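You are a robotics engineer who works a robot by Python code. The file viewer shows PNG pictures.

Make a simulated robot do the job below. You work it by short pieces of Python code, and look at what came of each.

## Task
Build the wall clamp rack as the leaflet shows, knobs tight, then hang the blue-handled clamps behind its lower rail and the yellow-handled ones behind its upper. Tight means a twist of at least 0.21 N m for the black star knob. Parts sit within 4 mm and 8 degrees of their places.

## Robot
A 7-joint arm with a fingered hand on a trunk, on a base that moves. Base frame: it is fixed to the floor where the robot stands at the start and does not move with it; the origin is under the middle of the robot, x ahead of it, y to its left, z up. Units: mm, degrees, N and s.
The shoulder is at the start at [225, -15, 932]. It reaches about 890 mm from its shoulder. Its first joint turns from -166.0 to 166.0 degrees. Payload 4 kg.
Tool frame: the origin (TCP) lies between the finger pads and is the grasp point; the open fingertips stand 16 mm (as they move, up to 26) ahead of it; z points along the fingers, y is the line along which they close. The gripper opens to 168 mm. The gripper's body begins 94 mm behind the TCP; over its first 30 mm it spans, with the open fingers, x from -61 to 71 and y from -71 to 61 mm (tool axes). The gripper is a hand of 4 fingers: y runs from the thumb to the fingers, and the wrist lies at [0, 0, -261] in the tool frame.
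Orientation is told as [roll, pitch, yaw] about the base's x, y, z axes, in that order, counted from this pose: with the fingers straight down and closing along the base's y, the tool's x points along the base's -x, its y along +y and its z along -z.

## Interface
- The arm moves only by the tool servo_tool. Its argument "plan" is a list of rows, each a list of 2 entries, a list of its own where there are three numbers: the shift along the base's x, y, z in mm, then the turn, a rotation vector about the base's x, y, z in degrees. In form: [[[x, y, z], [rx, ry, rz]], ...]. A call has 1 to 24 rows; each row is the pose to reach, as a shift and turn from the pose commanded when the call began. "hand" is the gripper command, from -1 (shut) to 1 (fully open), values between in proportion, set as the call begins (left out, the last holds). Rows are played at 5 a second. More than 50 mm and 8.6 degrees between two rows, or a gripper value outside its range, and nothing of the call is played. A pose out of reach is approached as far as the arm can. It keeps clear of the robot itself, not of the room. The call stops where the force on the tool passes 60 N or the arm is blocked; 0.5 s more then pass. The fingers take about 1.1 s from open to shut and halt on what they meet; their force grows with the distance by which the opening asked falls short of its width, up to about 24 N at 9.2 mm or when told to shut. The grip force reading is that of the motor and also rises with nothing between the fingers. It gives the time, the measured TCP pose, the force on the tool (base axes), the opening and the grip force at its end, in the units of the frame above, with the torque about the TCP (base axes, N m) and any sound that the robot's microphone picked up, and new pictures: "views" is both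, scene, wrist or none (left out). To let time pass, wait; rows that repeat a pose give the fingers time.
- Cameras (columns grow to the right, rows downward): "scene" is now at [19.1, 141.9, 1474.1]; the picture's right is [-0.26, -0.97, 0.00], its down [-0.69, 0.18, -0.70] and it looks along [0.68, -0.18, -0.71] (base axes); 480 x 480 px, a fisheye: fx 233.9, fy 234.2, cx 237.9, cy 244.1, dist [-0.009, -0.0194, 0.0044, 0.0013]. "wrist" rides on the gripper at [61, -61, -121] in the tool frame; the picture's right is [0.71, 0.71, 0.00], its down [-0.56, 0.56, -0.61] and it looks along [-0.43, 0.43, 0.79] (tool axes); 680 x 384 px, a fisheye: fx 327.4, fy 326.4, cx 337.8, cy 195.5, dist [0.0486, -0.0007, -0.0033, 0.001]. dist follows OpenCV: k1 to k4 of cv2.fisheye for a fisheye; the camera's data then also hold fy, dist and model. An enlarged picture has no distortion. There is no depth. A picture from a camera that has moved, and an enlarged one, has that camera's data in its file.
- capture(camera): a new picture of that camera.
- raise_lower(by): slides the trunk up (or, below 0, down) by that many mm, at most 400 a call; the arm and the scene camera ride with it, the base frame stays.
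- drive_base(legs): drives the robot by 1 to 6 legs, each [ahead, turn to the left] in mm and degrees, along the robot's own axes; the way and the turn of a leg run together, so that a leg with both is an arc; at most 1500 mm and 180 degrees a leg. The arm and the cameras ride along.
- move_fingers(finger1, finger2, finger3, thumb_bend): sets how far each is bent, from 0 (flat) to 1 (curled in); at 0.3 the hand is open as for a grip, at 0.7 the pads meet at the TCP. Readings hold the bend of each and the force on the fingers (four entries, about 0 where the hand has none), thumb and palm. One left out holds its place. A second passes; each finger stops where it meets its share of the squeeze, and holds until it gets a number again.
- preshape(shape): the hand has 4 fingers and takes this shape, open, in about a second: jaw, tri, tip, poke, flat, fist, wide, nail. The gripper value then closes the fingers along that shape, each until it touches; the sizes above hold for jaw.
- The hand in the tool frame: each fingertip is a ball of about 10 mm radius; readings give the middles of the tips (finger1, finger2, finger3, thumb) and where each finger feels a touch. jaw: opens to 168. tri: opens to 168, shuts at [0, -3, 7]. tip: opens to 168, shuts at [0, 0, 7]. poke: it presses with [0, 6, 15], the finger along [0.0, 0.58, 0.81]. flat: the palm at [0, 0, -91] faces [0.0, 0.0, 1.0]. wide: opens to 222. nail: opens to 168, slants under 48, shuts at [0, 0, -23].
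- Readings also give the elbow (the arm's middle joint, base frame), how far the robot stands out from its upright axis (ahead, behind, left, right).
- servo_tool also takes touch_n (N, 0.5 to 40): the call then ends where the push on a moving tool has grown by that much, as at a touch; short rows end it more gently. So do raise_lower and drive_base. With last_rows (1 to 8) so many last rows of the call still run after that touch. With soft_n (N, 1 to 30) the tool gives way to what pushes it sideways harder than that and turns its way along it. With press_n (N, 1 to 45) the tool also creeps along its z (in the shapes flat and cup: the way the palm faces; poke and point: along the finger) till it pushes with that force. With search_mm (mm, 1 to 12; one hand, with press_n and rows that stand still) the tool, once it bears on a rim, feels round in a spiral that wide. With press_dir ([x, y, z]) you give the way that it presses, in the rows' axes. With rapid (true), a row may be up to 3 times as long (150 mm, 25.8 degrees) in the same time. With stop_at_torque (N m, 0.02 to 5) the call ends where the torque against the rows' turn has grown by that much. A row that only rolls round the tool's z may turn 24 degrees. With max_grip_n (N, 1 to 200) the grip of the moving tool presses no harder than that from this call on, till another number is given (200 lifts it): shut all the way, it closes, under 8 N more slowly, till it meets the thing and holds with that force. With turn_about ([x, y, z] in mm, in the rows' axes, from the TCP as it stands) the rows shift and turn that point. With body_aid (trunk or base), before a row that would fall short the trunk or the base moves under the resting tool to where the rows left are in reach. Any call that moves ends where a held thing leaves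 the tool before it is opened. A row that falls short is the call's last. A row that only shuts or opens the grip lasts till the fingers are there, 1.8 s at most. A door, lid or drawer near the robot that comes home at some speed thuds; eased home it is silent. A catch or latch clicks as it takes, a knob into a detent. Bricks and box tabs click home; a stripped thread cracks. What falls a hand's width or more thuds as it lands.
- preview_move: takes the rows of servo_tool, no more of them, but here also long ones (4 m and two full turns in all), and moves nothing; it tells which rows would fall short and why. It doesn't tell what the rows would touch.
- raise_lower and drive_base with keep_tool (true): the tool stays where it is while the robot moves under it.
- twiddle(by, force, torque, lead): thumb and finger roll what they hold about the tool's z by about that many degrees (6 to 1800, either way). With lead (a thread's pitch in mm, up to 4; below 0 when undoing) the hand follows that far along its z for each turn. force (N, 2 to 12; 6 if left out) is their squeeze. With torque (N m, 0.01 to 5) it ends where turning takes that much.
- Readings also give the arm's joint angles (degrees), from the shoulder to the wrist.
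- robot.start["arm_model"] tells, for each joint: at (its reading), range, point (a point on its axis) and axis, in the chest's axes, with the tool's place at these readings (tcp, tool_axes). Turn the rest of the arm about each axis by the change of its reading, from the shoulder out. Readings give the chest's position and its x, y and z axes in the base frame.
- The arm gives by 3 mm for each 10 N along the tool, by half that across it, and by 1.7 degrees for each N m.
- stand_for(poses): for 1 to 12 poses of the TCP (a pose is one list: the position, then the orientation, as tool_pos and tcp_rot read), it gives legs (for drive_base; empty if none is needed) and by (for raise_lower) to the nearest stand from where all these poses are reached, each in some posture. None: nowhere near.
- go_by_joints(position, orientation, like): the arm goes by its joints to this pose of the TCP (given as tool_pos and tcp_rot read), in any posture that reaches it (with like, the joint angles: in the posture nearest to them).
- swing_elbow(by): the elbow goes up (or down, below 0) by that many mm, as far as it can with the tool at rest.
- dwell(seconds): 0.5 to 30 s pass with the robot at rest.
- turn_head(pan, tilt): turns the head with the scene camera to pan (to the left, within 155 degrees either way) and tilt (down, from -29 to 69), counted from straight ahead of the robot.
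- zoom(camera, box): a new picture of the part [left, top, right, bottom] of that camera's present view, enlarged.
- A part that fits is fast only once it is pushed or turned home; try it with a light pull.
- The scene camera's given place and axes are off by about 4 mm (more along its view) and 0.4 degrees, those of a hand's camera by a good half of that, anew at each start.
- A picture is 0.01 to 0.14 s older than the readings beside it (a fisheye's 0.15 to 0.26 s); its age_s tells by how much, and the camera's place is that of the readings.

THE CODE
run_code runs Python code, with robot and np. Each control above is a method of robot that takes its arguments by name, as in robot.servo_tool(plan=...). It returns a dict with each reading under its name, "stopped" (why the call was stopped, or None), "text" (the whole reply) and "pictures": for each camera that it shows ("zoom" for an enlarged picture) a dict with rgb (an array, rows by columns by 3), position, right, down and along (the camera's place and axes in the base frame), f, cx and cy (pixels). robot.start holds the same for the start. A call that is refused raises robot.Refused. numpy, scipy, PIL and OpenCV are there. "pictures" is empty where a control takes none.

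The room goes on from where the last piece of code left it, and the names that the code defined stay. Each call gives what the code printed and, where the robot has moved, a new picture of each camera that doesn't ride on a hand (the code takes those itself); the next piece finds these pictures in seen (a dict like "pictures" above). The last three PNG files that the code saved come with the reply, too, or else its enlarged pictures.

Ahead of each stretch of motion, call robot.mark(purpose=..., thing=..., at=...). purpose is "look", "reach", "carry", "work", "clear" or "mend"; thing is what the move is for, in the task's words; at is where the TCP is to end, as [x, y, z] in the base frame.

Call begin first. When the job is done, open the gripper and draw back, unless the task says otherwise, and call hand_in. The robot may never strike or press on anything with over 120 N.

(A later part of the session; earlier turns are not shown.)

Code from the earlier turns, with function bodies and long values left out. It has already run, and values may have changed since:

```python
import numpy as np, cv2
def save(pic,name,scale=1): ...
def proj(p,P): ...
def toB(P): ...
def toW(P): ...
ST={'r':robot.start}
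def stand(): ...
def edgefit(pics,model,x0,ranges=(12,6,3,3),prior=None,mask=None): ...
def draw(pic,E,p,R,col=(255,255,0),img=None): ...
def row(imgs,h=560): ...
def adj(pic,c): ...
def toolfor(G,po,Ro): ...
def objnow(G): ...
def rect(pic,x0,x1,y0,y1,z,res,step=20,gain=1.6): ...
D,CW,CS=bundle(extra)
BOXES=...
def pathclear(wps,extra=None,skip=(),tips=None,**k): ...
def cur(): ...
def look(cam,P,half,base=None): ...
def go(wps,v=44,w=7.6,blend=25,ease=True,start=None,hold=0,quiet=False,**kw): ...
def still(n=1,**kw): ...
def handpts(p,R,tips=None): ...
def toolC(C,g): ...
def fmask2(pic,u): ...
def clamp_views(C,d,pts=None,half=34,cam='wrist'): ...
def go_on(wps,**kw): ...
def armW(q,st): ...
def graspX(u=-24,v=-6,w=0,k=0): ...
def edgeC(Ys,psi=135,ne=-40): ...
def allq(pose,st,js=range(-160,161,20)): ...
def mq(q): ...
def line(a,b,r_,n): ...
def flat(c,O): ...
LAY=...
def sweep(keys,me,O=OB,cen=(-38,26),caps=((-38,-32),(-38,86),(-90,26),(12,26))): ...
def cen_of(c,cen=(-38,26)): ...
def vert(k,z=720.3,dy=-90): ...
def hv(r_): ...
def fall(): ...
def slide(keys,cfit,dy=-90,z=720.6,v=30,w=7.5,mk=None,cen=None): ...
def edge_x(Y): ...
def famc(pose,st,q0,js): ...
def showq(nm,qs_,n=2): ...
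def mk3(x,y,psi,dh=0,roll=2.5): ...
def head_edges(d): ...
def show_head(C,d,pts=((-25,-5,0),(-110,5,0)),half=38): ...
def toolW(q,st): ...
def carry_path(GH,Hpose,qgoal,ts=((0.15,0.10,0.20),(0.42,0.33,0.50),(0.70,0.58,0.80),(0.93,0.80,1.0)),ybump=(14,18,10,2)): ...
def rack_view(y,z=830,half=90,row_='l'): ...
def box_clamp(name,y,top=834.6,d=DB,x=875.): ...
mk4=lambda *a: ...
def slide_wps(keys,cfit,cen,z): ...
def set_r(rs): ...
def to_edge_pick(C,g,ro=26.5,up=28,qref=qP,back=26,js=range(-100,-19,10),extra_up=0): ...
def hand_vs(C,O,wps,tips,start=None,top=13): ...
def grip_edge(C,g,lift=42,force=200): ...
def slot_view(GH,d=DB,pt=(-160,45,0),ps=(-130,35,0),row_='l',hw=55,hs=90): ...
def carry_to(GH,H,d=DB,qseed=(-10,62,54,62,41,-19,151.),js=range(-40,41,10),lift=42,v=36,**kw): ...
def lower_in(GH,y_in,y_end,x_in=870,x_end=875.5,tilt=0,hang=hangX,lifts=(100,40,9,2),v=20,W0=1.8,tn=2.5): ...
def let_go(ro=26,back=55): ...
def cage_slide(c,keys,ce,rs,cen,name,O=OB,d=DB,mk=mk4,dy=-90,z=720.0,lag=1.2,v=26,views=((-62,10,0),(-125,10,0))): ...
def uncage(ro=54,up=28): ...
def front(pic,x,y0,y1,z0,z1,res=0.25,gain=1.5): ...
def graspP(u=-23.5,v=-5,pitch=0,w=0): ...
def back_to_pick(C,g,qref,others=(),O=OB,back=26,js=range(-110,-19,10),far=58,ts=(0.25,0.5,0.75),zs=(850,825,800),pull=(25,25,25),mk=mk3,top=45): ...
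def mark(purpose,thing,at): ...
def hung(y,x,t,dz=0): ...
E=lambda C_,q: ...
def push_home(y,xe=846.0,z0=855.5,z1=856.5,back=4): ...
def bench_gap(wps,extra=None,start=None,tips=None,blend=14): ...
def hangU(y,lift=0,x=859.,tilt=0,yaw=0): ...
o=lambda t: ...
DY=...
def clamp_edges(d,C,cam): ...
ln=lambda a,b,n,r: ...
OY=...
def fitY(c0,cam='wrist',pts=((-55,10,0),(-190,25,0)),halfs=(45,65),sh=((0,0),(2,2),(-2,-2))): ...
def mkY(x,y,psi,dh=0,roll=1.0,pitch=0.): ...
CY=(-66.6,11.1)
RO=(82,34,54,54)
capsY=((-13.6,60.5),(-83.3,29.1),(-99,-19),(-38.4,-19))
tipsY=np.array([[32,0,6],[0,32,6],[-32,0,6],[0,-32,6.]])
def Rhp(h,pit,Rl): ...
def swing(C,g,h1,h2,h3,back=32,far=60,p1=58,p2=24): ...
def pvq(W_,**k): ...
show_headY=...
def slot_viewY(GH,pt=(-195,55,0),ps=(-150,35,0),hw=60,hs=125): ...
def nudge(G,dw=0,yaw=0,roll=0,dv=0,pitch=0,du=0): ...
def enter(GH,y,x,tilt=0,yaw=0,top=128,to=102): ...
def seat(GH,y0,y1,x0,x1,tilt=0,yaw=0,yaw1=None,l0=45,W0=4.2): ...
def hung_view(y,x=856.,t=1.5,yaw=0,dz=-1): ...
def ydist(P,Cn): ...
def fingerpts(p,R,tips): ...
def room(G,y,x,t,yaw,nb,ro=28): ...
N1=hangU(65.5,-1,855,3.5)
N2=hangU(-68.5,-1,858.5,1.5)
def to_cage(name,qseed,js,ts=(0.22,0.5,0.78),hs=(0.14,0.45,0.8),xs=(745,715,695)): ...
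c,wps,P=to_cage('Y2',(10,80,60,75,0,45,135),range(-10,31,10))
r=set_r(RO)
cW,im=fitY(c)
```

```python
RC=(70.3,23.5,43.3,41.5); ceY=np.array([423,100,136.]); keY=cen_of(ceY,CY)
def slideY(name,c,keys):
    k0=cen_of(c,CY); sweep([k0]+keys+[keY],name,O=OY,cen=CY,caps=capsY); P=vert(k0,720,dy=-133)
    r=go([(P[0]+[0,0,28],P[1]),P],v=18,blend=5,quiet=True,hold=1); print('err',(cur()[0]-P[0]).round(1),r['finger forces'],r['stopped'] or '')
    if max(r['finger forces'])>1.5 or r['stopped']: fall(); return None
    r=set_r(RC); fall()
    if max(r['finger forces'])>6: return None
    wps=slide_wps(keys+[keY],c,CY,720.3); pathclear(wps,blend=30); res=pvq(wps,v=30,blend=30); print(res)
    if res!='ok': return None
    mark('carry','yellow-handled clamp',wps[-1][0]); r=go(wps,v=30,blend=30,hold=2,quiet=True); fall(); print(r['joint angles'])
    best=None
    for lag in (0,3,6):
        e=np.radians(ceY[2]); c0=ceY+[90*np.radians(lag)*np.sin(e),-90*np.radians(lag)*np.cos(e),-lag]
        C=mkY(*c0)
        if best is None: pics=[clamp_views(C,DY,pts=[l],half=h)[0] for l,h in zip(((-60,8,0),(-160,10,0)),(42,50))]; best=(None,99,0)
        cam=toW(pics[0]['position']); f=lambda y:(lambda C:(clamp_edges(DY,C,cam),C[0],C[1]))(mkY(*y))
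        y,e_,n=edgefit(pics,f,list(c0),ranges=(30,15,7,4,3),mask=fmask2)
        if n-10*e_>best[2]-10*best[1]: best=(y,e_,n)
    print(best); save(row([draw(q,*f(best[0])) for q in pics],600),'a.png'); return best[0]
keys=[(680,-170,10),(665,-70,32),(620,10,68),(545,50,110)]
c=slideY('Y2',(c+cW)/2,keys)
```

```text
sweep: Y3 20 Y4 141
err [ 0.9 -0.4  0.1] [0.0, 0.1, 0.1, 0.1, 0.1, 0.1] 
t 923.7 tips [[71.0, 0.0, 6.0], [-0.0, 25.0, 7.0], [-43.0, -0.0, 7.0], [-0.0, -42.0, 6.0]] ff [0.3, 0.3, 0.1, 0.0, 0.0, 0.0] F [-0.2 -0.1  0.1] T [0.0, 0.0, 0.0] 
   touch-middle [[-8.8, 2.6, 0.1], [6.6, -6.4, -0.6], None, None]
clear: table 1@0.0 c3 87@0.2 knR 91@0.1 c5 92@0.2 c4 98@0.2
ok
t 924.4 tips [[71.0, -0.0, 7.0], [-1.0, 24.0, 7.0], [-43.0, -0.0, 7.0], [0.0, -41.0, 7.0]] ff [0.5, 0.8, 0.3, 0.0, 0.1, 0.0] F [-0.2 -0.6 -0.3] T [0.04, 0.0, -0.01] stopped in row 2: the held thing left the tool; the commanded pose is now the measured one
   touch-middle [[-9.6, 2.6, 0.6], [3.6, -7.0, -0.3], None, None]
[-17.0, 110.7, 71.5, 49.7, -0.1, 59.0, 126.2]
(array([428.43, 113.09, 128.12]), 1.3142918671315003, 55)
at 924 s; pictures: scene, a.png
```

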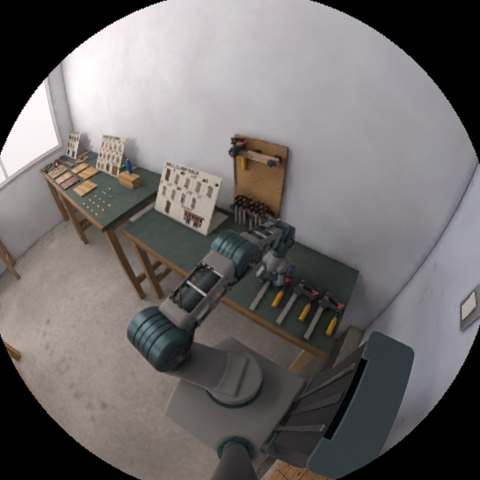

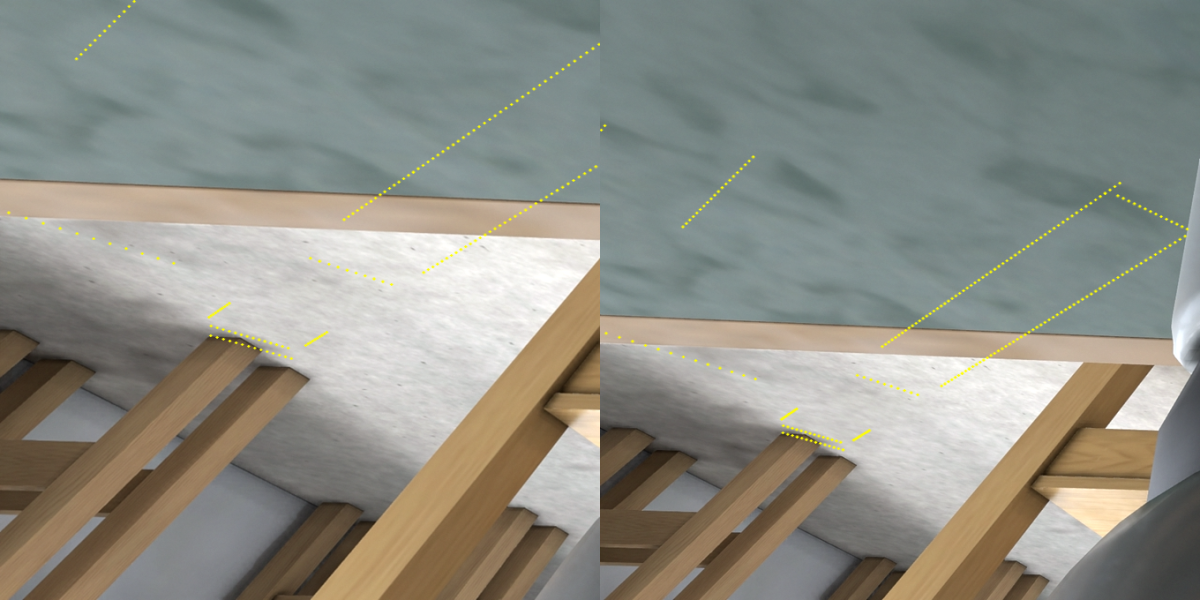

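```python
def go_thru(wps,**kw):
    """a path that is taken up again where the 'held thing left' stop cut it short"""
    wps=list(wps); start=cur()[0]
    for i in range(4):
        r=go(wps,**kw)
        if not r['stopped'] or 'left the tool' not in r['stopped']: break
        p=cur()[0]; pts=[start]+[w[0] for w in wps]; ds=[]
        for a,b in zip(pts[:-1],pts[1:]):
            t=np.clip((p-a)@(b-a)/max((b-a)@(b-a),1e-6),0,1); ds.append(np.linalg.norm(a+t*(b-a)-p))
        k=int(np.argmin(ds)); k+=int(k<len(wps)-1 and np.linalg.norm(wps[k][0]-p)<25); wps=wps[k:]; start=p; print('  (resumed at',p.round(),')')
    return r
def fit_edge():
    best=None
    for lag in (0,3,6):
        e=np.radians(ceY[2]); c0=ceY+[90*np.radians(lag)*np.sin(e),-90*np.radians(lag)*np.cos(e),-lag]; C=mkY(*c0)
        if best is None: pics=[clamp_views(C,DY,pts=[l],half=h)[0] for l,h in zip(((-60,8,0),(-160,10,0)),(42,50))]; best=(None,99,0)
        cam=toW(pics[0]['position']); f=lambda y:(lambda C:(clamp_edges(DY,C,cam),C[0],C[1]))(mkY(*y))
        y,e_,n=edgefit(pics,f,list(c0),ranges=(30,15,7,4,3),mask=fmask2)
        if n-10*e_>best[2]-10*best[1]: best=(y,e_,n)
    print(best); save(row([draw(q,*f(best[0])) for q in pics],600),'a.png'); return best[0]
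print(cur()[0]); wps=[vert(k,720.3,dy=-133) for k in keys+[keY]]; res=pvq(wps,v=30,blend=30); print(res)
if res=='ok':
    r=go_thru(wps,v=30,blend=30,hold=2,quiet=True); fall(); print(r['joint angles'],(cur()[0]-wps[-1][0]).round(1))
    if not r['stopped']: c=fit_edge()
```

```text
[ 682.67 -267.06  719.2 ]
ok
t 929.4 tips [[70.0, 0.0, 6.0], [-0.0, 23.0, 7.0], [-43.0, -1.0, 7.0], [0.0, -41.0, 7.0]] ff [0.9, 2.5, 0.7, 0.1, 0.2, 0.0] F [ 0.8 -0.9 -0.1] T [0.0, 0.02, -0.01] 
   touch-middle [[-8.7, 1.3, 0.2], [1.5, -6.0, -0.2], [6.3, 6.9, -0.4], None]
[-45.3, 94.3, 67.2, 57.5, 0.0, 55.1, 37.8] [ 0.5 -0.1  0.5]
(array([424.76,  99.97, 134.98]), 1.0496111871138338, 102)
at 929 s; pictures: scene, a.png
```

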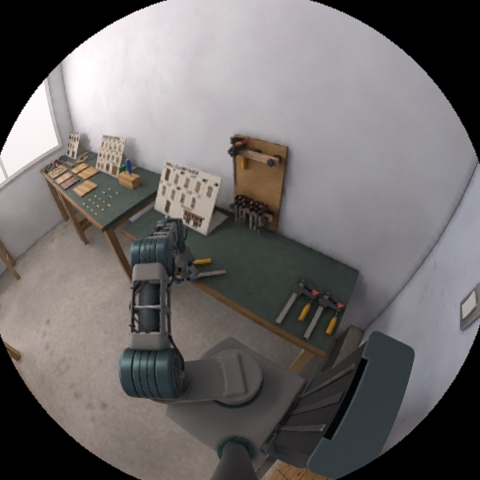

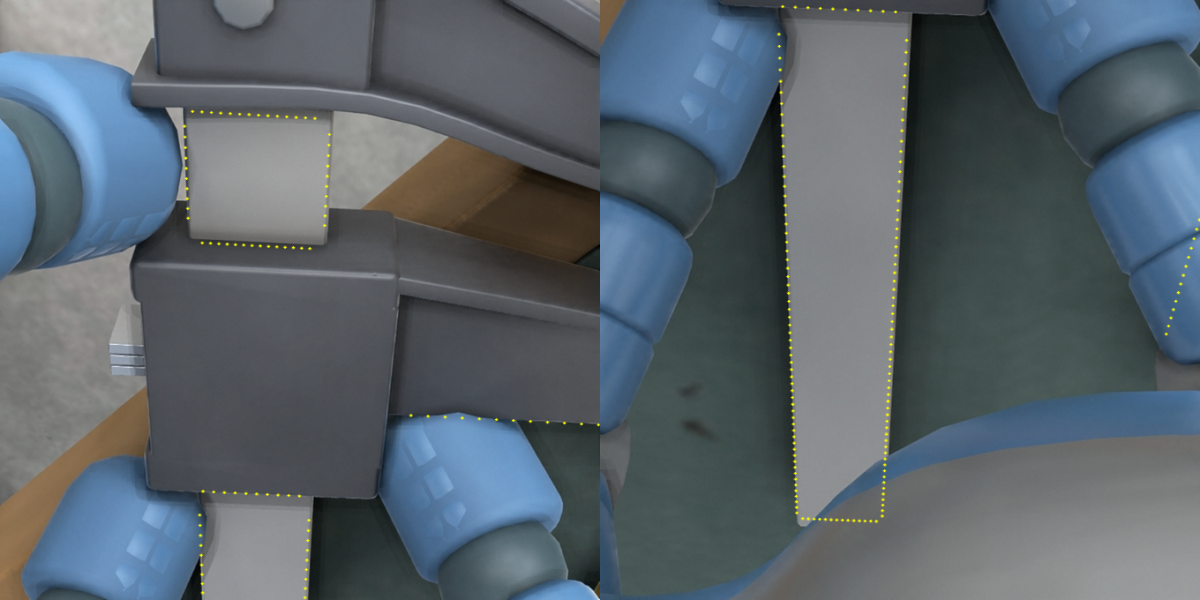

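```python
LAY['Y2']=(tuple(c),OY); C=mkY(*c); gY=graspX(u=-38.2,v=-5.0,k=-1); Pk=toolC(C,gY); p,R=cur(); S0=(p+[0,0,34],R); print(stand())
P_,rad=handpts(*Pk,tipsY); k=P_[:,2]-rad<700; print('low fingers reach X',(P_[k,0]+rad[k]).max().round(1))
for hs in ((45,45,45),(50,48,45),(55,52,48),(40,42,45)):
    w,_=swing(C,gY,*hs); print(hs,pvq([S0]+w+[Pk],v=34,w=8,blend=15))
wps,Pk=swing(C,gY,48,47,45); b=hand_vs(C,OY,wps,tipsY,start=S0)
```

```text
(np.float64(208.19997803288933), np.float64(-450.1884818019053), 89.89999999999999, np.float64(1044.3))
low fingers reach X 473.6
(45, 45, 45) ok
(50, 48, 45) ok
(55, 52, 48) would fall short: row 11, 12, 13, 14, 15, 16 (row 11: joint 2 at its end (1 is at the shoulder); short by 7.0 mm and 6.0 
(40, 42, 45) ok
hand from clamp 16, bench 30
at 929 s; pictures: scene
```

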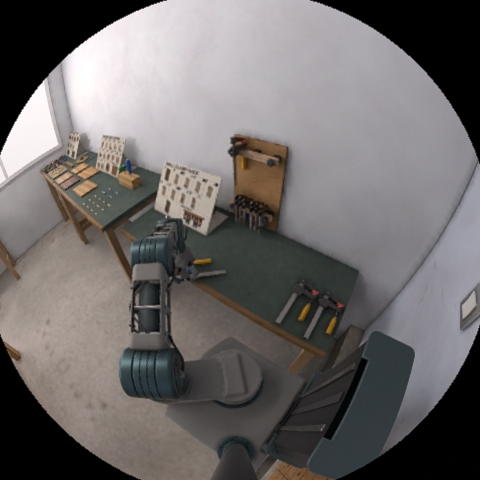

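```python
def to_pickY(c,g,hs=None):
    C=mkY(*c); h=c[2]-90; p,R=cur(); S0=(p+[0,0,34],R)
    wps,Pk=swing(C,g,*(hs or (h-2,h-1,h))); b=hand_vs(C,OY,wps,tipsY,start=S0); res=pvq([S0]+wps,v=30,w=7.5,blend=15); print(res)
    if res!='ok' or b[0]<8: return None
    mark('clear','yellow-handled clamp',S0[0]); r=set_r((80,31,52,50)); r=go_thru([S0],v=15,quiet=True)
    res=pvq(wps,v=30,w=7.5,blend=15); print(res)
    if res!='ok' or r['stopped']: fall(); return None
    mark('reach','yellow-handled clamp',Pk[0]); r=go_thru(wps,v=30,w=7.5,blend=15,hand=hv(32),hold=2,quiet=True); fall(); print(r['joint angles'],(cur()[0]-wps[-1][0]).round(1))
    cS,im=fitY(c,cam='scene',pts=((-120,25,0),),halfs=(135,)); save(im,'b.png'); save(show_headY(mkY(*((cS+c)/2))),'a.png'); return (cS+c)/2
c2=to_pickY(c,gY)
```

```text
hand from clamp 16, bench 30
ok
ok
t 935.4 tips [[32.0, 0.0, 6.0], [0.0, 31.0, 6.0], [-33.0, 1.0, 7.0], [0.0, -31.0, 7.0]] ff [0.0, 0.0, 0.0, 0.1, 0.0, 0.1] F [ 0.1  0.4 -0.1] T [-0.0, 0.04, 0.02] 
[-96.2, 119.6, 105.5, 64.5, 67.8, -66.7, 110.5] [-0.3  0.8 -0.3]
clamp (array([424.69, 100.27, 135.01]), 0.02280201424519965, 234)
at 935 s; pictures: scene, b.png, a.png
```

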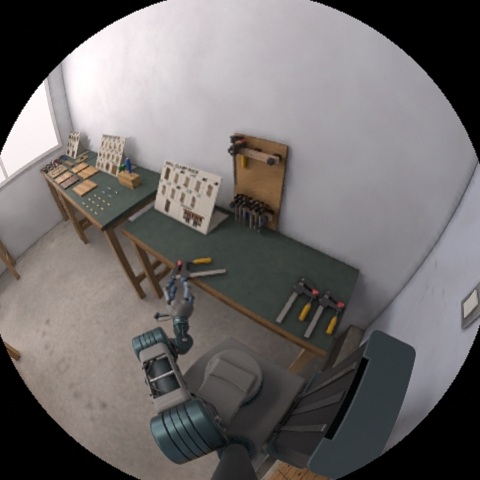

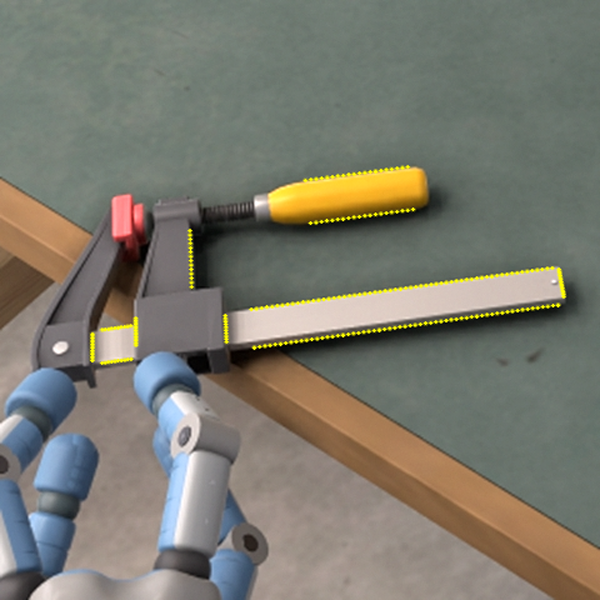

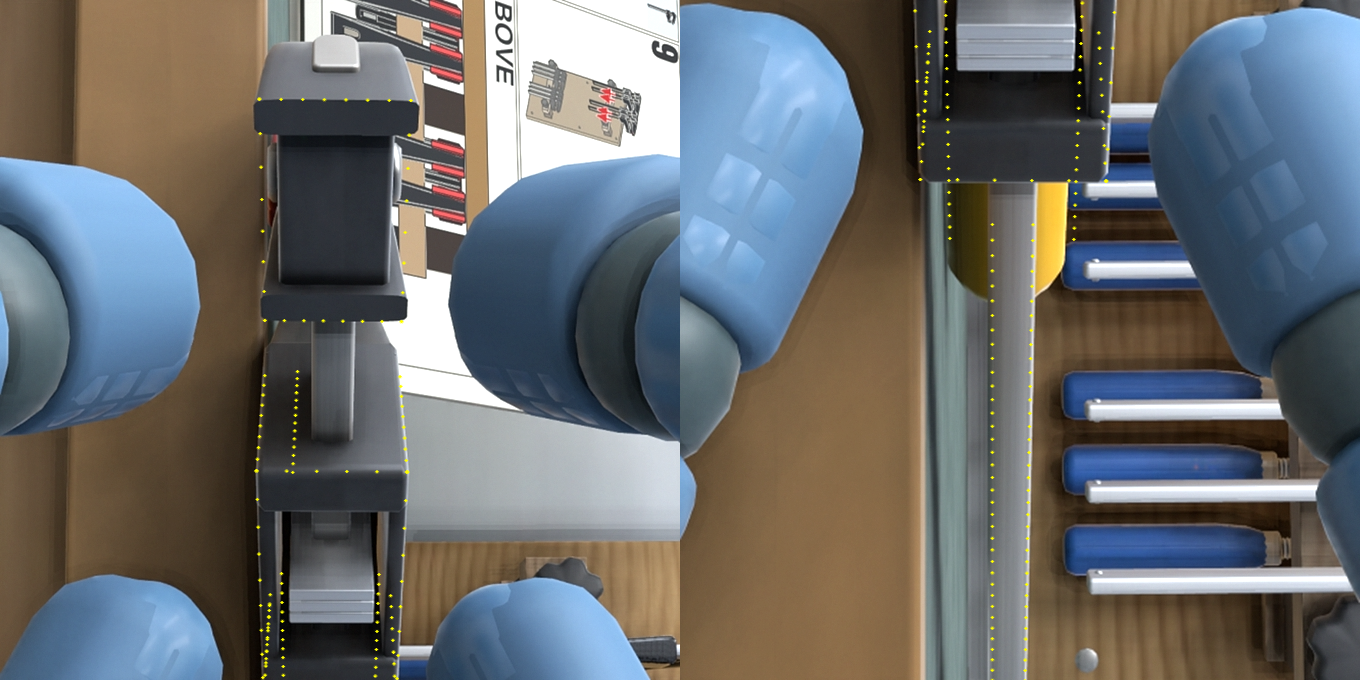

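```python
C=mkY(*c2,roll=0.4); GH0=grip_edge(C,gY); print(GH0 is not None, ST['r']['joint angles'])
def plan_carryY(GH,H,qseed=(0,61,21,74,29,-4,137.),**k):
    wps,ok=carry_to(GH,H,d=DY,qseed=qseed,js=range(-30,21,10),lift=60,ts=k.get('ts',((0.15,0.08,0.20),(0.42,0.30,0.54),(0.70,0.53,0.86),(0.93,0.75,1.02))),ybump=k.get('yb',(0,0,0,0)))
    print(ok,bench_gap(wps[1:],start=wps[0])); return wps,ok
if GH0 is not None:
    GH=nudge(GH0,dw=0.8,yaw=0.9); H=toolfor(GH,*hangU(-67,133,853)); wps,ok=plan_carryY(GH,H); LAY.pop('Y2')
    save(show_headY(objnow(GH0)),'a.png')
```

```text
err [-0.3 -0.4 -0.5] 
t 939.2 tips [[20.0, -0.0, 4.0], [-0.0, 24.0, 6.0], [-22.0, 0.0, 6.0], [0.0, -19.0, 4.0]] ff [21.7, 21.6, 22.8, 0.1, 21.5, 0.0] F [ 0.8 -0.4  0.4] T [0.02, 0.01, -0.03] 
   touch-middle [[-4.5, -4.1, 0.0], [-4.2, -4.7, -0.1], [5.2, 4.0, -0.5], [3.6, 5.5, 1.0]]
True [-86.0, 114.5, 102.9, 66.5, 59.1, -70.6, 102.8]
goal 54 [-10.  70.  19.  73.  30.  -2. 136.]
clear: board 10@1.0 railU 13@1.0 usR 16@1.0 knUR 16@1.0 table 24@0.0
24 rows; every row is in reach
fingertips at the last pose, as now bent (base frame): [[849.0, 36.0, 1314.0], [850.0, 34.0, 1283.0], [846.0, 65.0, 1284.0], [845.0, 63.0, 1313.0]]
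True (np.float64(35.8), 0)
at 939 s; pictures: scene, a.png
```

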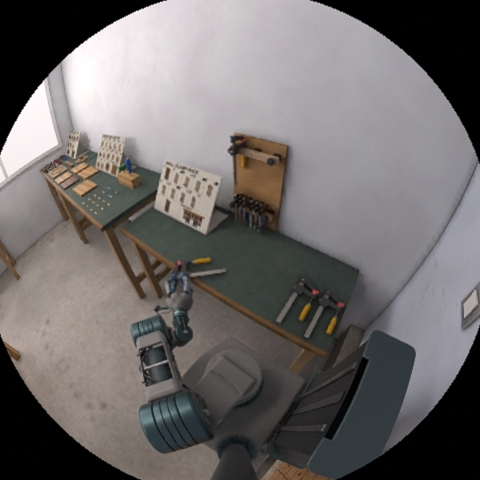

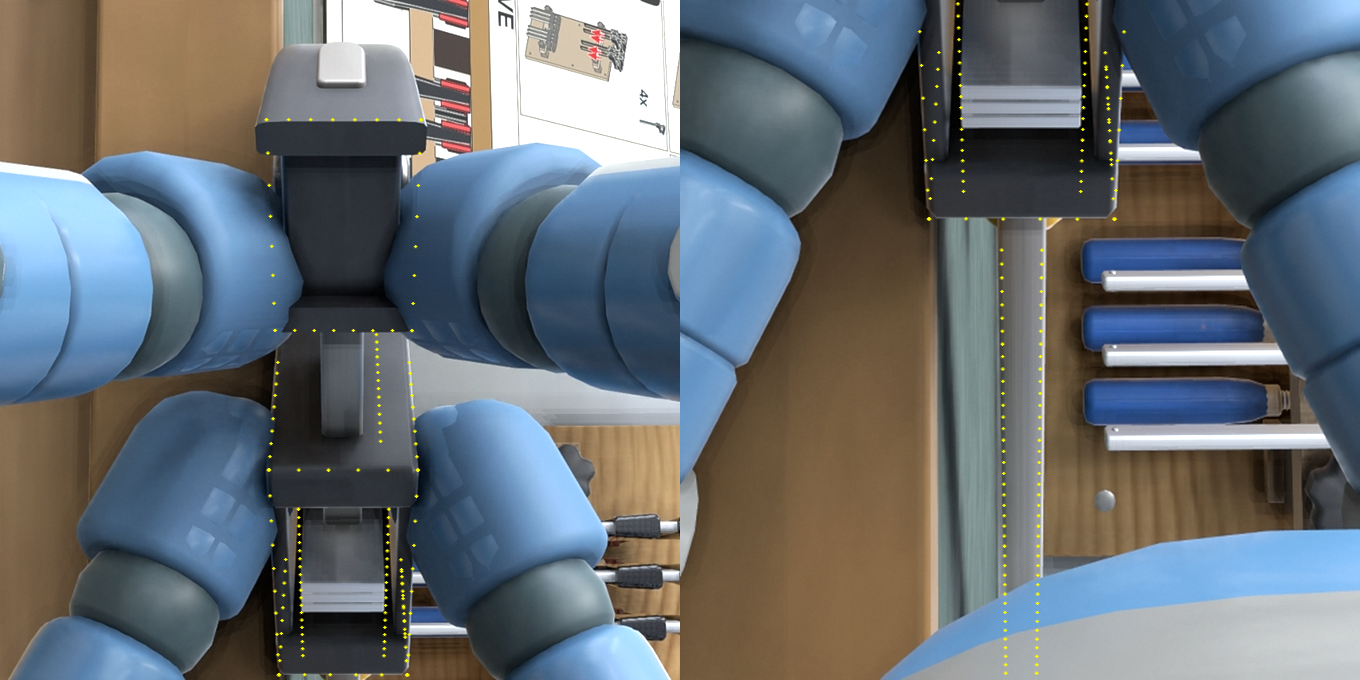

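```python
def carryY(GH,H,wps):
    mark('carry','yellow-handled clamp',H[0]); r=go(wps[:1],v=18,quiet=True)
    if r['stopped'] or min(r['finger forces'][i] for i in (0,1,2,4))<15: fall(); return False
    r=go(wps[1:],v=36,w=7,blend=20,hold=2,quiet=True); fall(); print(r['joint angles'],(cur()[0]-H[0]).round(1)); slot_viewY(GH); return not r['stopped']
print(pvq(wps,v=40,w=8,blend=20)); ok=carryY(GH,H,wps)
```

```text
ok
t 945.9 tips [[20.0, -0.0, 4.0], [1.0, 24.0, 4.0], [-21.0, 0.0, 5.0], [0.0, -18.0, 5.0]] ff [28.4, 31.4, 33.8, 0.1, 26.1, 0.0] F [ 0.1 -0.  -4. ] T [-0.01, 0.17, 0.04] 
   touch-middle [[-4.4, -4.2, 0.0], [-4.5, -4.5, 0.4], [4.7, 3.3, 1.3], [4.1, 3.7, 0.1]]
[-22.3, 86.0, 41.6, 37.1, 27.8, 10.0, 129.5] [ 0.5 -0.5  0.5]
at 946 s; pictures: scene, a.png
```

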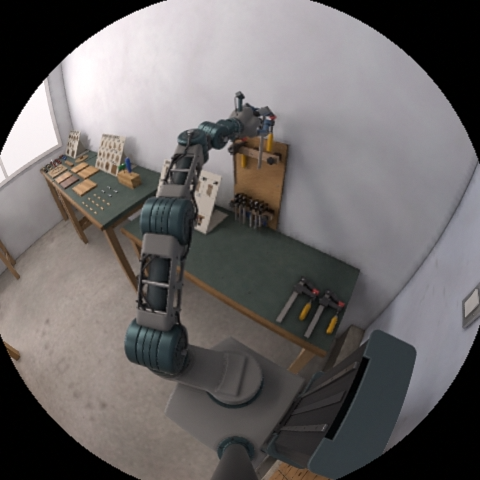

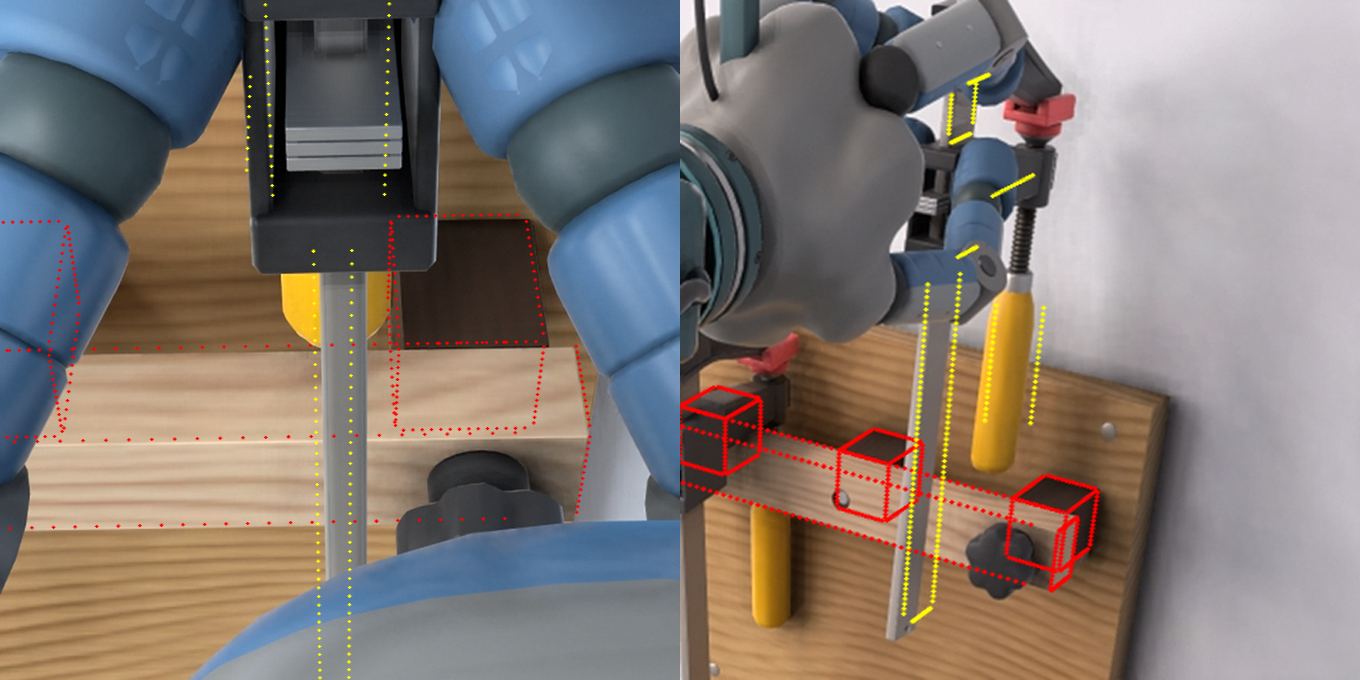

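```python
from scipy.optimize import least_squares
from scipy.ndimage import map_coordinates, gaussian_filter
def ylines(Cn,cam,kind):
    c_=Cn[1].T@(cam-Cn[0]); Ls=[]
    cs=[(sv*9.4,sw*2.4) for sv in(-1,1) for sw in(-1,1)]; ang=[np.arctan2(*((np.array(q)-c_[1:])@np.array([[-c_[1],c_[2]],[-c_[2],-c_[1]]]))[::-1]) for q in cs]
    e=c_[1:]-[71.6,0]; e/=np.linalg.norm(e); n=np.array([-e[1],e[0]])*10.5
    if kind=='scene':
        for i in (np.argmin(ang),np.argmax(ang)): Ls.append(((-240,*cs[i]),(-135,*cs[i]),25))
        for s in (-1,1): Ls.append(((-182,71.6+s*n[0],s*n[1]),(-130,71.6+s*n[0],s*n[1]),14))
        Ls.append(((-244.5,-8,-2.4),(-244.5,8,-2.4),8))
    else:
        for w_ in (-2.5,2.5): Ls.append(((-185,-8.5,w_),(-112,-8.5,w_),20))
        for w_ in (-9.7,9.7): Ls.append(((-87,-15.8,w_),(-82,-15.8,w_),5))
        Ls.append(((-88.2,-16,-7),(-88.2,-16,7),10))
        Ls.append(((-48.7,-16,-7),(-48.7,-16,7),8)); Ls.append(((-27.7,-14.5,-5),(-27.7,-14.5,5),8))
    return Ls
def fit_held(G,y0=(0,0,0,0,0,0),ranges=(14,8,5,3),show=True):
    C1=objnow(G); qw=clamp_views(C1,DY,pts=[(-95,0,0)],half=62)[0]; qs=adj(look('scene',C1[0]+C1[1]@np.array([-160,35,0]),115),CS); pr=cur()
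    pose=lambda y:(lambda g:(pr[0]+pr[1]@g[0],pr[1]@g[1]))(nudge(G,*y)); y=np.array(y0,float); pics=[(qw,'wrist'),(qs,'scene')]
    grads=[[gaussian_filter(q['rgb'][...,k].astype(float),1.0) for k in range(3)] for q,_ in pics]
    for rg in ranges:
        obs=[]
        for (q,kind),g in zip(pics,grads):
            Cn=pose(y)
            for a,b,n in ylines(Cn,toW(q['position']),kind):
                L_=np.linspace(a,b,n); uv=proj(q,toB(Cn[0]+L_@Cn[1].T)); d=uv[-1]-uv[0]; nn=np.array([-d[1],d[0]])/np.linalg.norm(d); s=np.arange(-rg,rg+.01,0.25)
                S=uv[:,None]+s[None,:,None]*nn; v=np.stack([map_coordinates(k,[S[...,1],S[...,0]],order=1,mode='nearest') for k in g],-1)
                m=np.linalg.norm(np.gradient(v,axis=1),axis=-1)*np.exp(-0.5*(s/rg)**2); i=m.argmax(1); ok=(m.max(1)>0.35)&(i>0)&(i<len(s)-1)
                if ok.any(): obs.append((q,L_[ok],(uv+s[i][:,None]*nn)[ok],nn))
        def res(y):
            Cn=pose(y); return np.concatenate([(proj(q,toB(Cn[0]+L_@Cn[1].T))-t)@nn for q,L_,t,nn in obs]+[np.array(y)*[0.7,0.7,1.5,1.0,0.1,0.7]])
        o=least_squares(res,y,loss='soft_l1',f_scale=0.8); y=o.x
    print('dw yaw roll dv pitch du',y.round(2),'res',np.median(abs(o.fun)).round(2),len(o.fun)); Cn=pose(y); ims=[]
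    for q,kind in pics:
        im=cv2.resize(np.clip(q['rgb']*1.3,0,255).astype('u1'),None,fx=1.5,fy=1.5)
        for a,b,n in ylines(Cn,toW(q['position']),kind):
            for u_ in proj(q,toB(Cn[0]+np.linspace(a,b,n)@Cn[1].T)): cv2.circle(im,tuple(int(round((k+.5)*1.5-.5)) for k in u_),1,(255,0,0),-1)
        ims.append(im)
    save(row(ims,700),'b.png'); return nudge(G,*y)
for pt in (-4,4):
    g_=nudge(GH,pitch=pt); print(pt,objnow(g_)[0]+objnow(g_)[1]@[-244,0,0])
G2=fit_held(GH,y0=(-1,0,0,0,4,-1)); print(objnow(G2)[0],objnow(G2)[1])
```

```text
-4 [ 868.16  -68.71 1094.15]
4 [ 839.42  -68.61 1093.45]
dw yaw roll dv pitch du [-1.01  0.48 -0.22 -0.72  4.83 -2.69] res 0.27 151
[ 856.28  -68.21 1334.05] [[ 0.08  1.   -0.  ]
 [ 0.01  0.    1.  ]
 [ 1.   -0.08 -0.01]]
at 946 s; pictures: b.png
```

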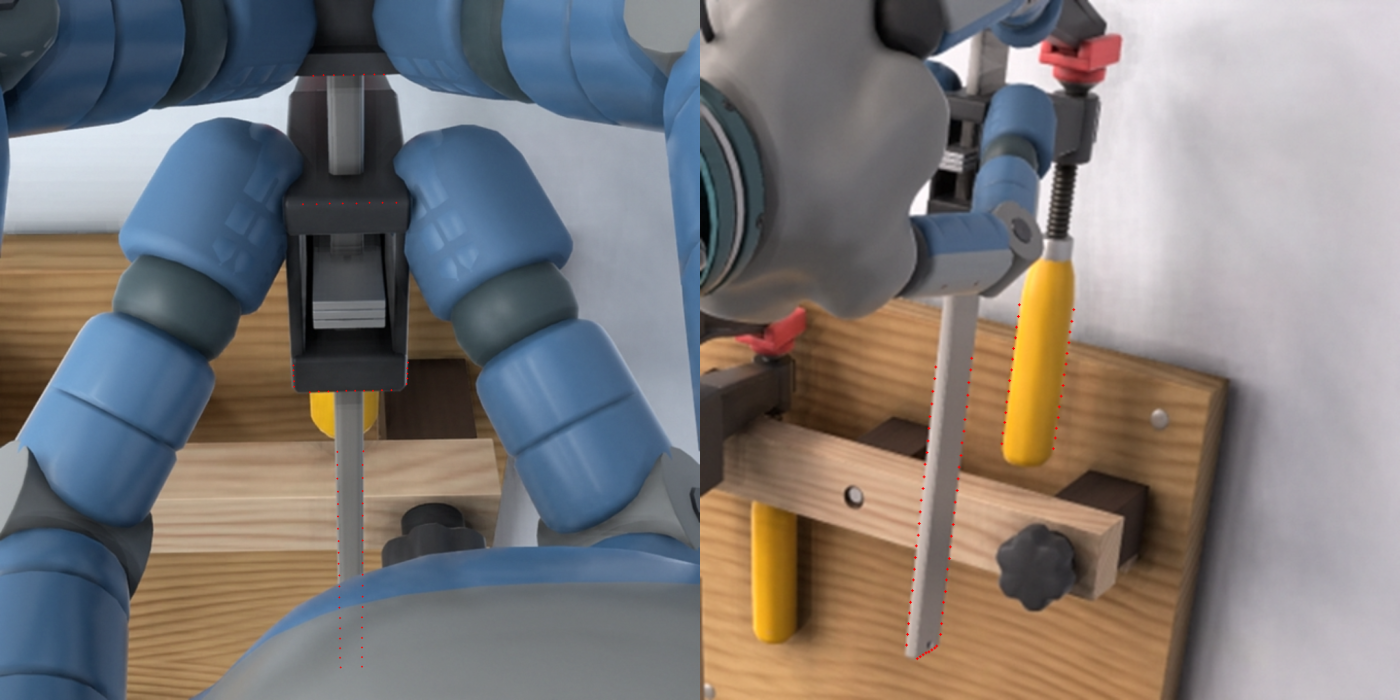

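```python
GH=G2
qw=adj(look('wrist',np.array([895,-80,1125]),45),CW)
save(np.hstack([front(qw,876,-120,-40,1080,1150,res=0.12),rect(qw,885,955,-120,-40,1130,0.12,step=10)]),'a.png')
```

```text
at 946 s; pictures: a.png
```

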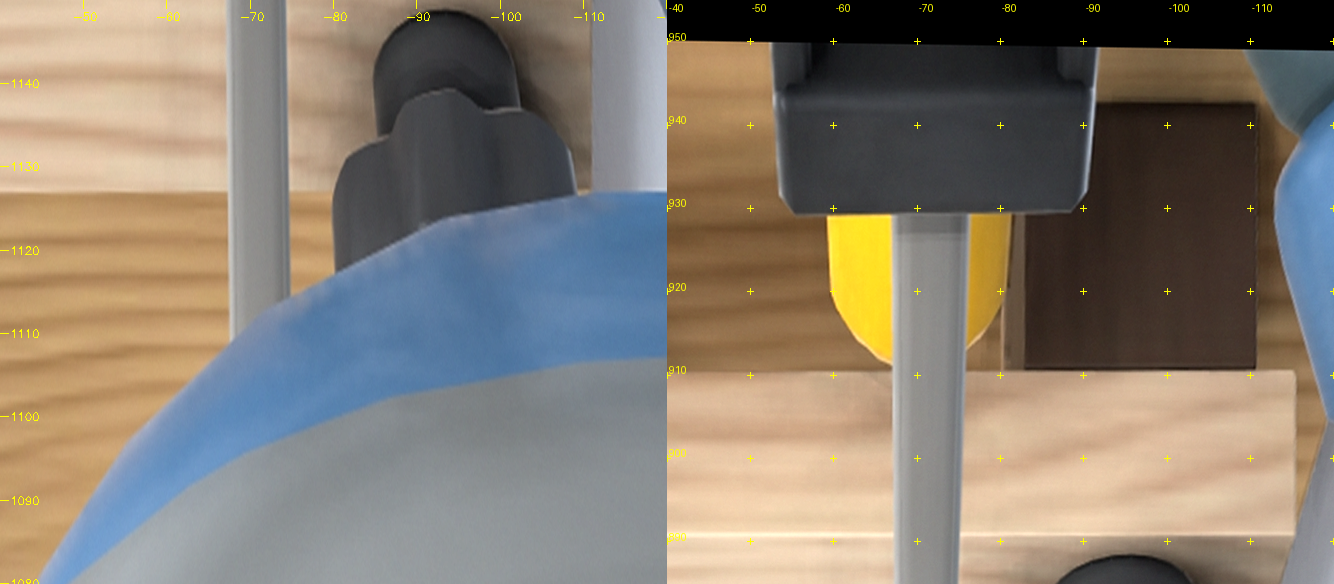

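```python
mark('carry','yellow-handled clamp',toolfor(GH,*hangU(-68,0,858))[0])
r=go([toolfor(GH,*hangU(-67.3,131,855))],v=6,w=2,quiet=True)
ok=enter(GH,-67.3,855,top=120); slot_viewY(GH,pt=(-160,45,0))
```

```text
entered [ 0.3  0.2 -1.7] [-1.1 -0.8 -3.8]
at 950 s; pictures: scene, a.png
```

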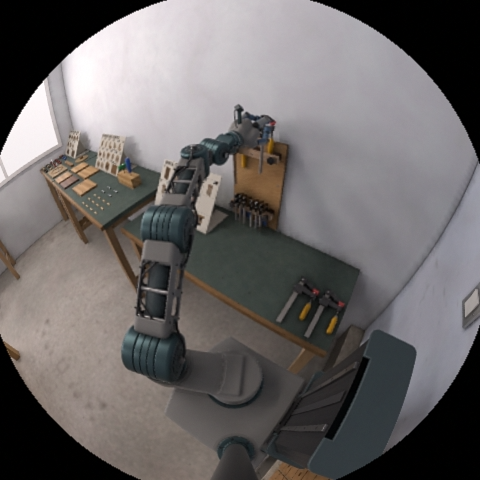

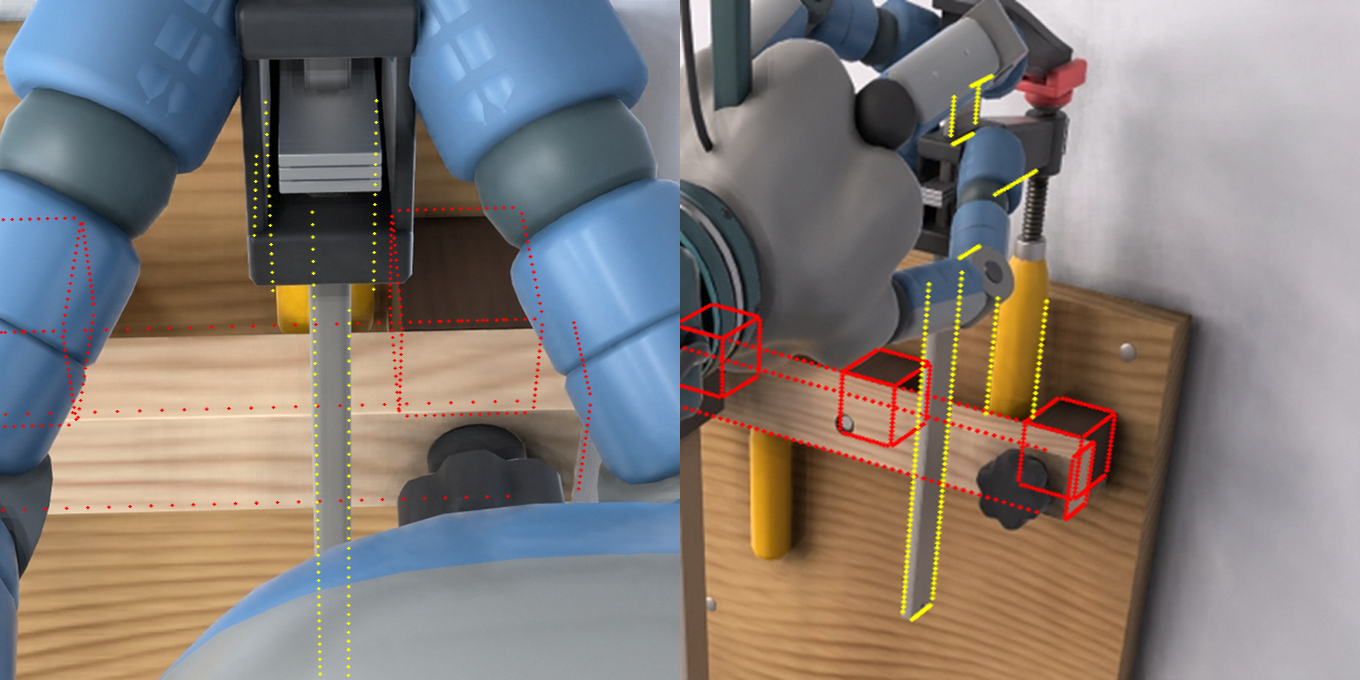

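```python
ok=seat(GH,-67.5,-68.3,856,858.5); fall(); print(ok); slot_viewY(GH,pt=(-70,20,0),ps=(-100,35,0))
```

```text
down [-0.3 -1.2  4.8] [-0.  -0.1 -4.4] 
stopped in row 9: the force on
seat [-1.8 -1.  -2.2] [-0.7 -0.2 -1.5]
t 954.8 tips [[20.0, -0.0, 4.0], [1.0, 24.0, 4.0], [-21.0, -0.0, 6.0], [-0.0, -20.0, 6.0]] ff [27.7, 30.6, 32.5, 0.1, 25.6, 0.0] F [-0.7 -0.2 -1.5] T [0.01, 0.05, 0.0] stopped in row 9: the force on the tool changed by as much as was asked; the commanded pose now lies on the row's line, as far along as the tool got
   touch-middle [[-4.8, -4.3, 0.1], [-4.8, -4.4, 0.2], [4.5, 4.9, 0.3], [5.1, 6.3, -0.6]]
True
at 955 s; pictures: scene, a.png
```

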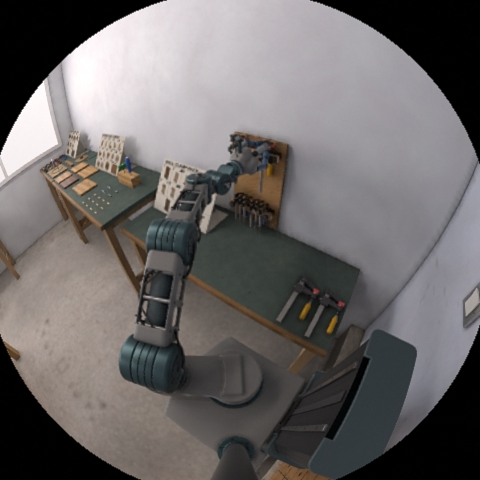

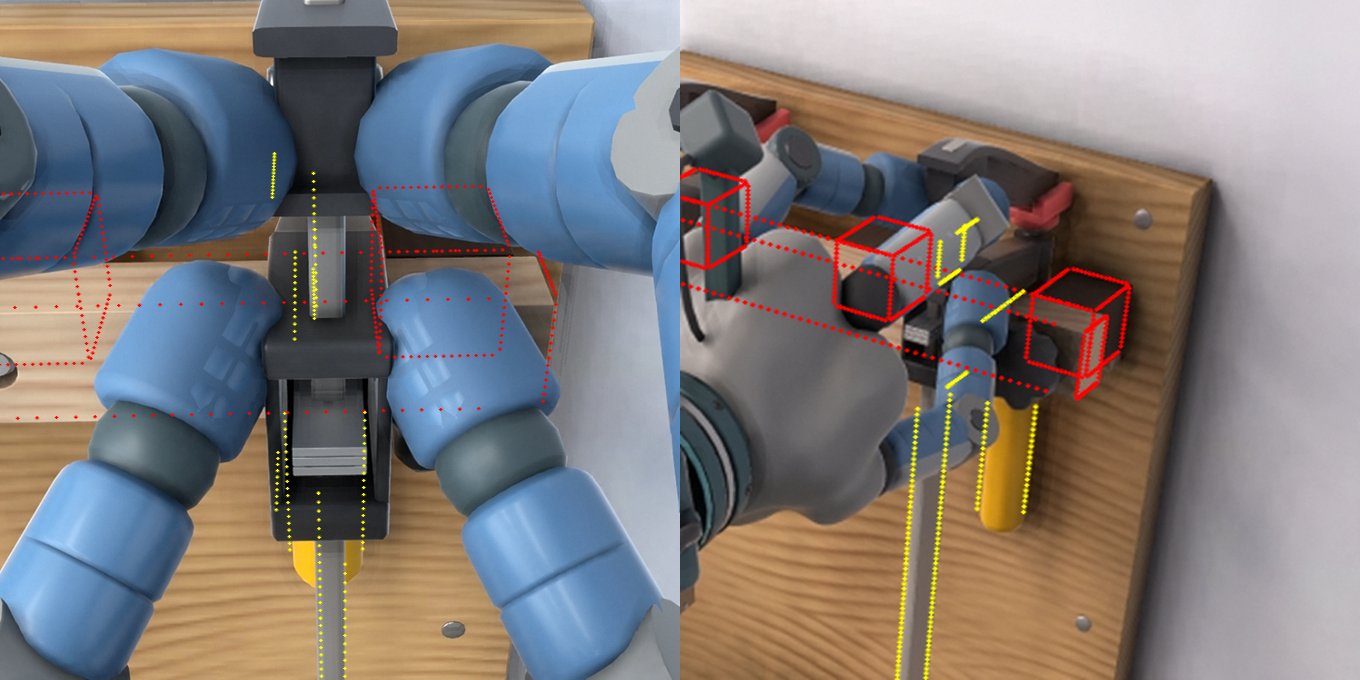

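```python
p,R=cur(); Pb=(p+[-55,0,0],R); mark('clear','yellow-handled clamp',Pb[0])
r=still(1,hand=hv(33)); fall(); r=go_on([Pb],v=16,hold=1,quiet=True); fall(); print(r['joint angles'])
hung_view(-69,x=856,t=3)
qw=adj(look('wrist',np.array([850,-10,1160]),110),CW); save(front(qw,842,-110,100,1090,1225,res=0.18),'b.png')
```

```text
t 956.7 tips [[32.0, 0.0, 8.0], [0.0, 33.0, 8.0], [-33.0, 0.0, 7.0], [0.0, -33.0, 8.0]] ff [0.1, 0.1, 0.0, 0.0, 0.0, 0.0] F [-0.2 -0.1 -0.2] T [-0.03, -0.02, 0.03] 
t 958.2 tips [[32.0, 0.0, 8.0], [0.0, 33.0, 8.0], [-33.0, 0.0, 7.0], [0.0, -33.0, 8.0]] ff [0.0, 0.0, 0.0, 0.0, 0.0, 0.0] F [-0.3  0.8  0. ] T [0.01, -0.01, -0.02] 
[-50.7, 109.6, 50.5, 53.0, 33.4, -16.2, 142.8]
at 958 s; pictures: scene, a.png, b.png
```

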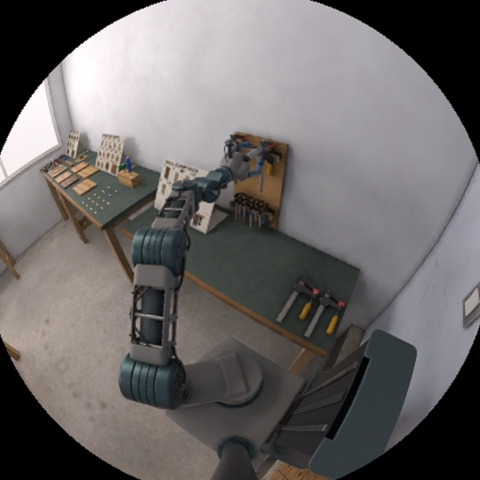

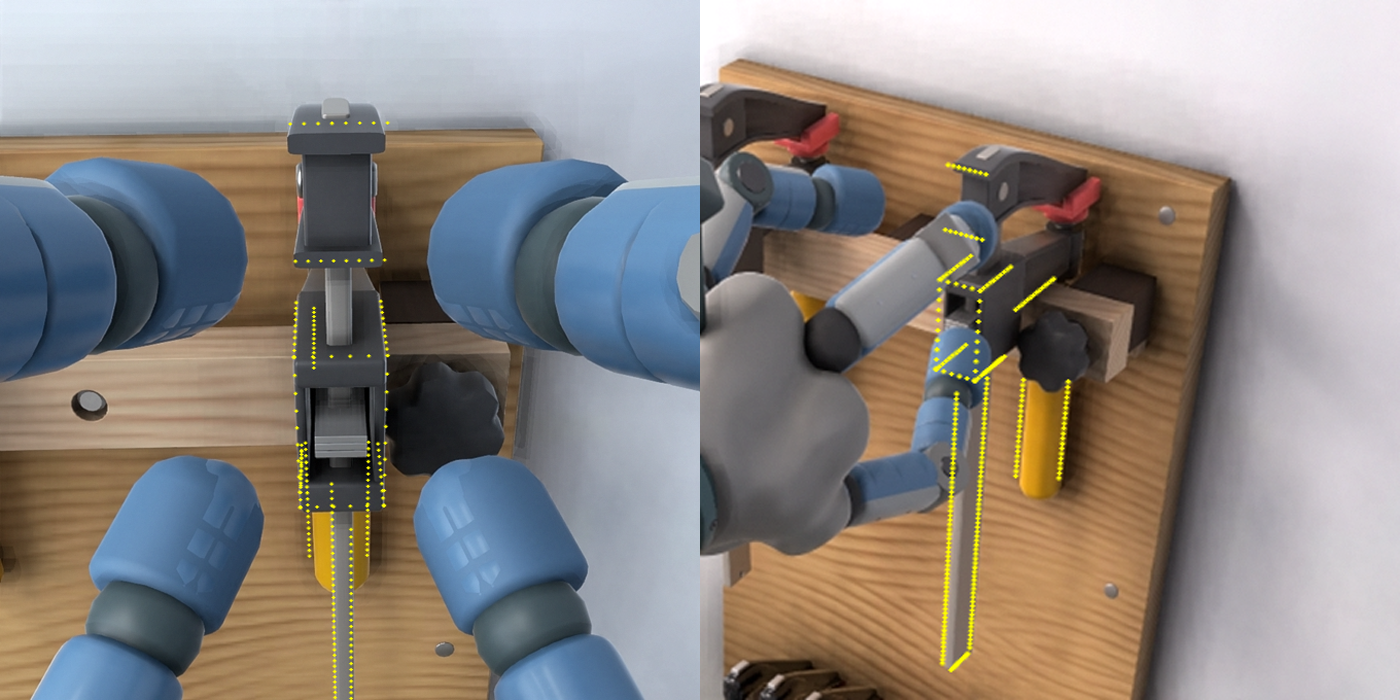

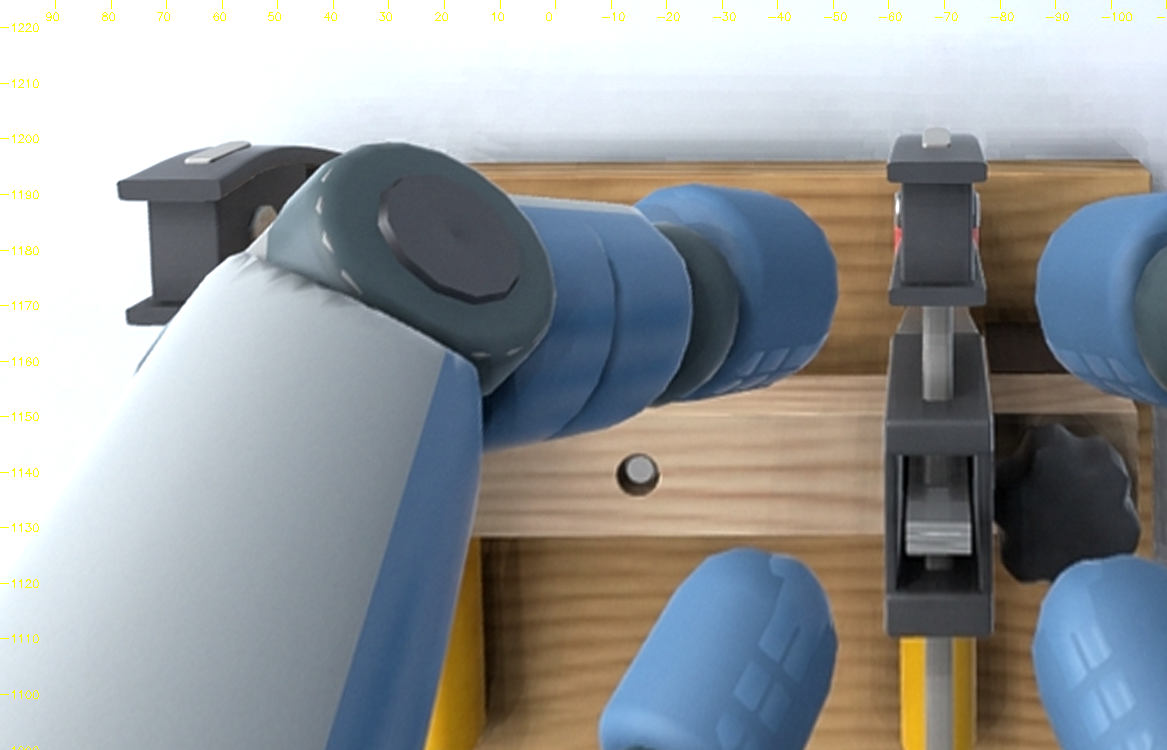

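```python
BOXES['y2']=((835,-79,957),(944,-59,1203)); N2=hangU(-69,-1.5,857,2.3)
c,wps,P=to_cage('Y3',(10,90,55,75,0,45,110),range(-10,21,10),xs=(742,715,698))
for w in wps: print(w[0],w[1][:,2])
```

```text
clamp (array([ 755.05, -378.86,    0.18]), 0.45083943808424903, 237)
   cage 44:[20, 90, 44, 87, 0, 49, 113] | 35:[10, 100, 50, 76, 0, 54, 113] | 26:[0, 109, 57, 63, 0, 60, 114]
clear: y2 34@0.0 table 56@1.0 knUR 67@0.0 uR 75@0.0 railU 85@0.0
ok
[ 742.   -146.54 1109.89] [ 0.95 -0.12 -0.27]
[ 715.   -245.54  989.18] [ 0.71 -0.21 -0.67]
[ 698.   -344.53  852.88] [ 0.32 -0.16 -0.93]
[ 688.49 -390.17  775.  ] [ 0.  0. -1.]
at 958 s; pictures: scene, a.png
```

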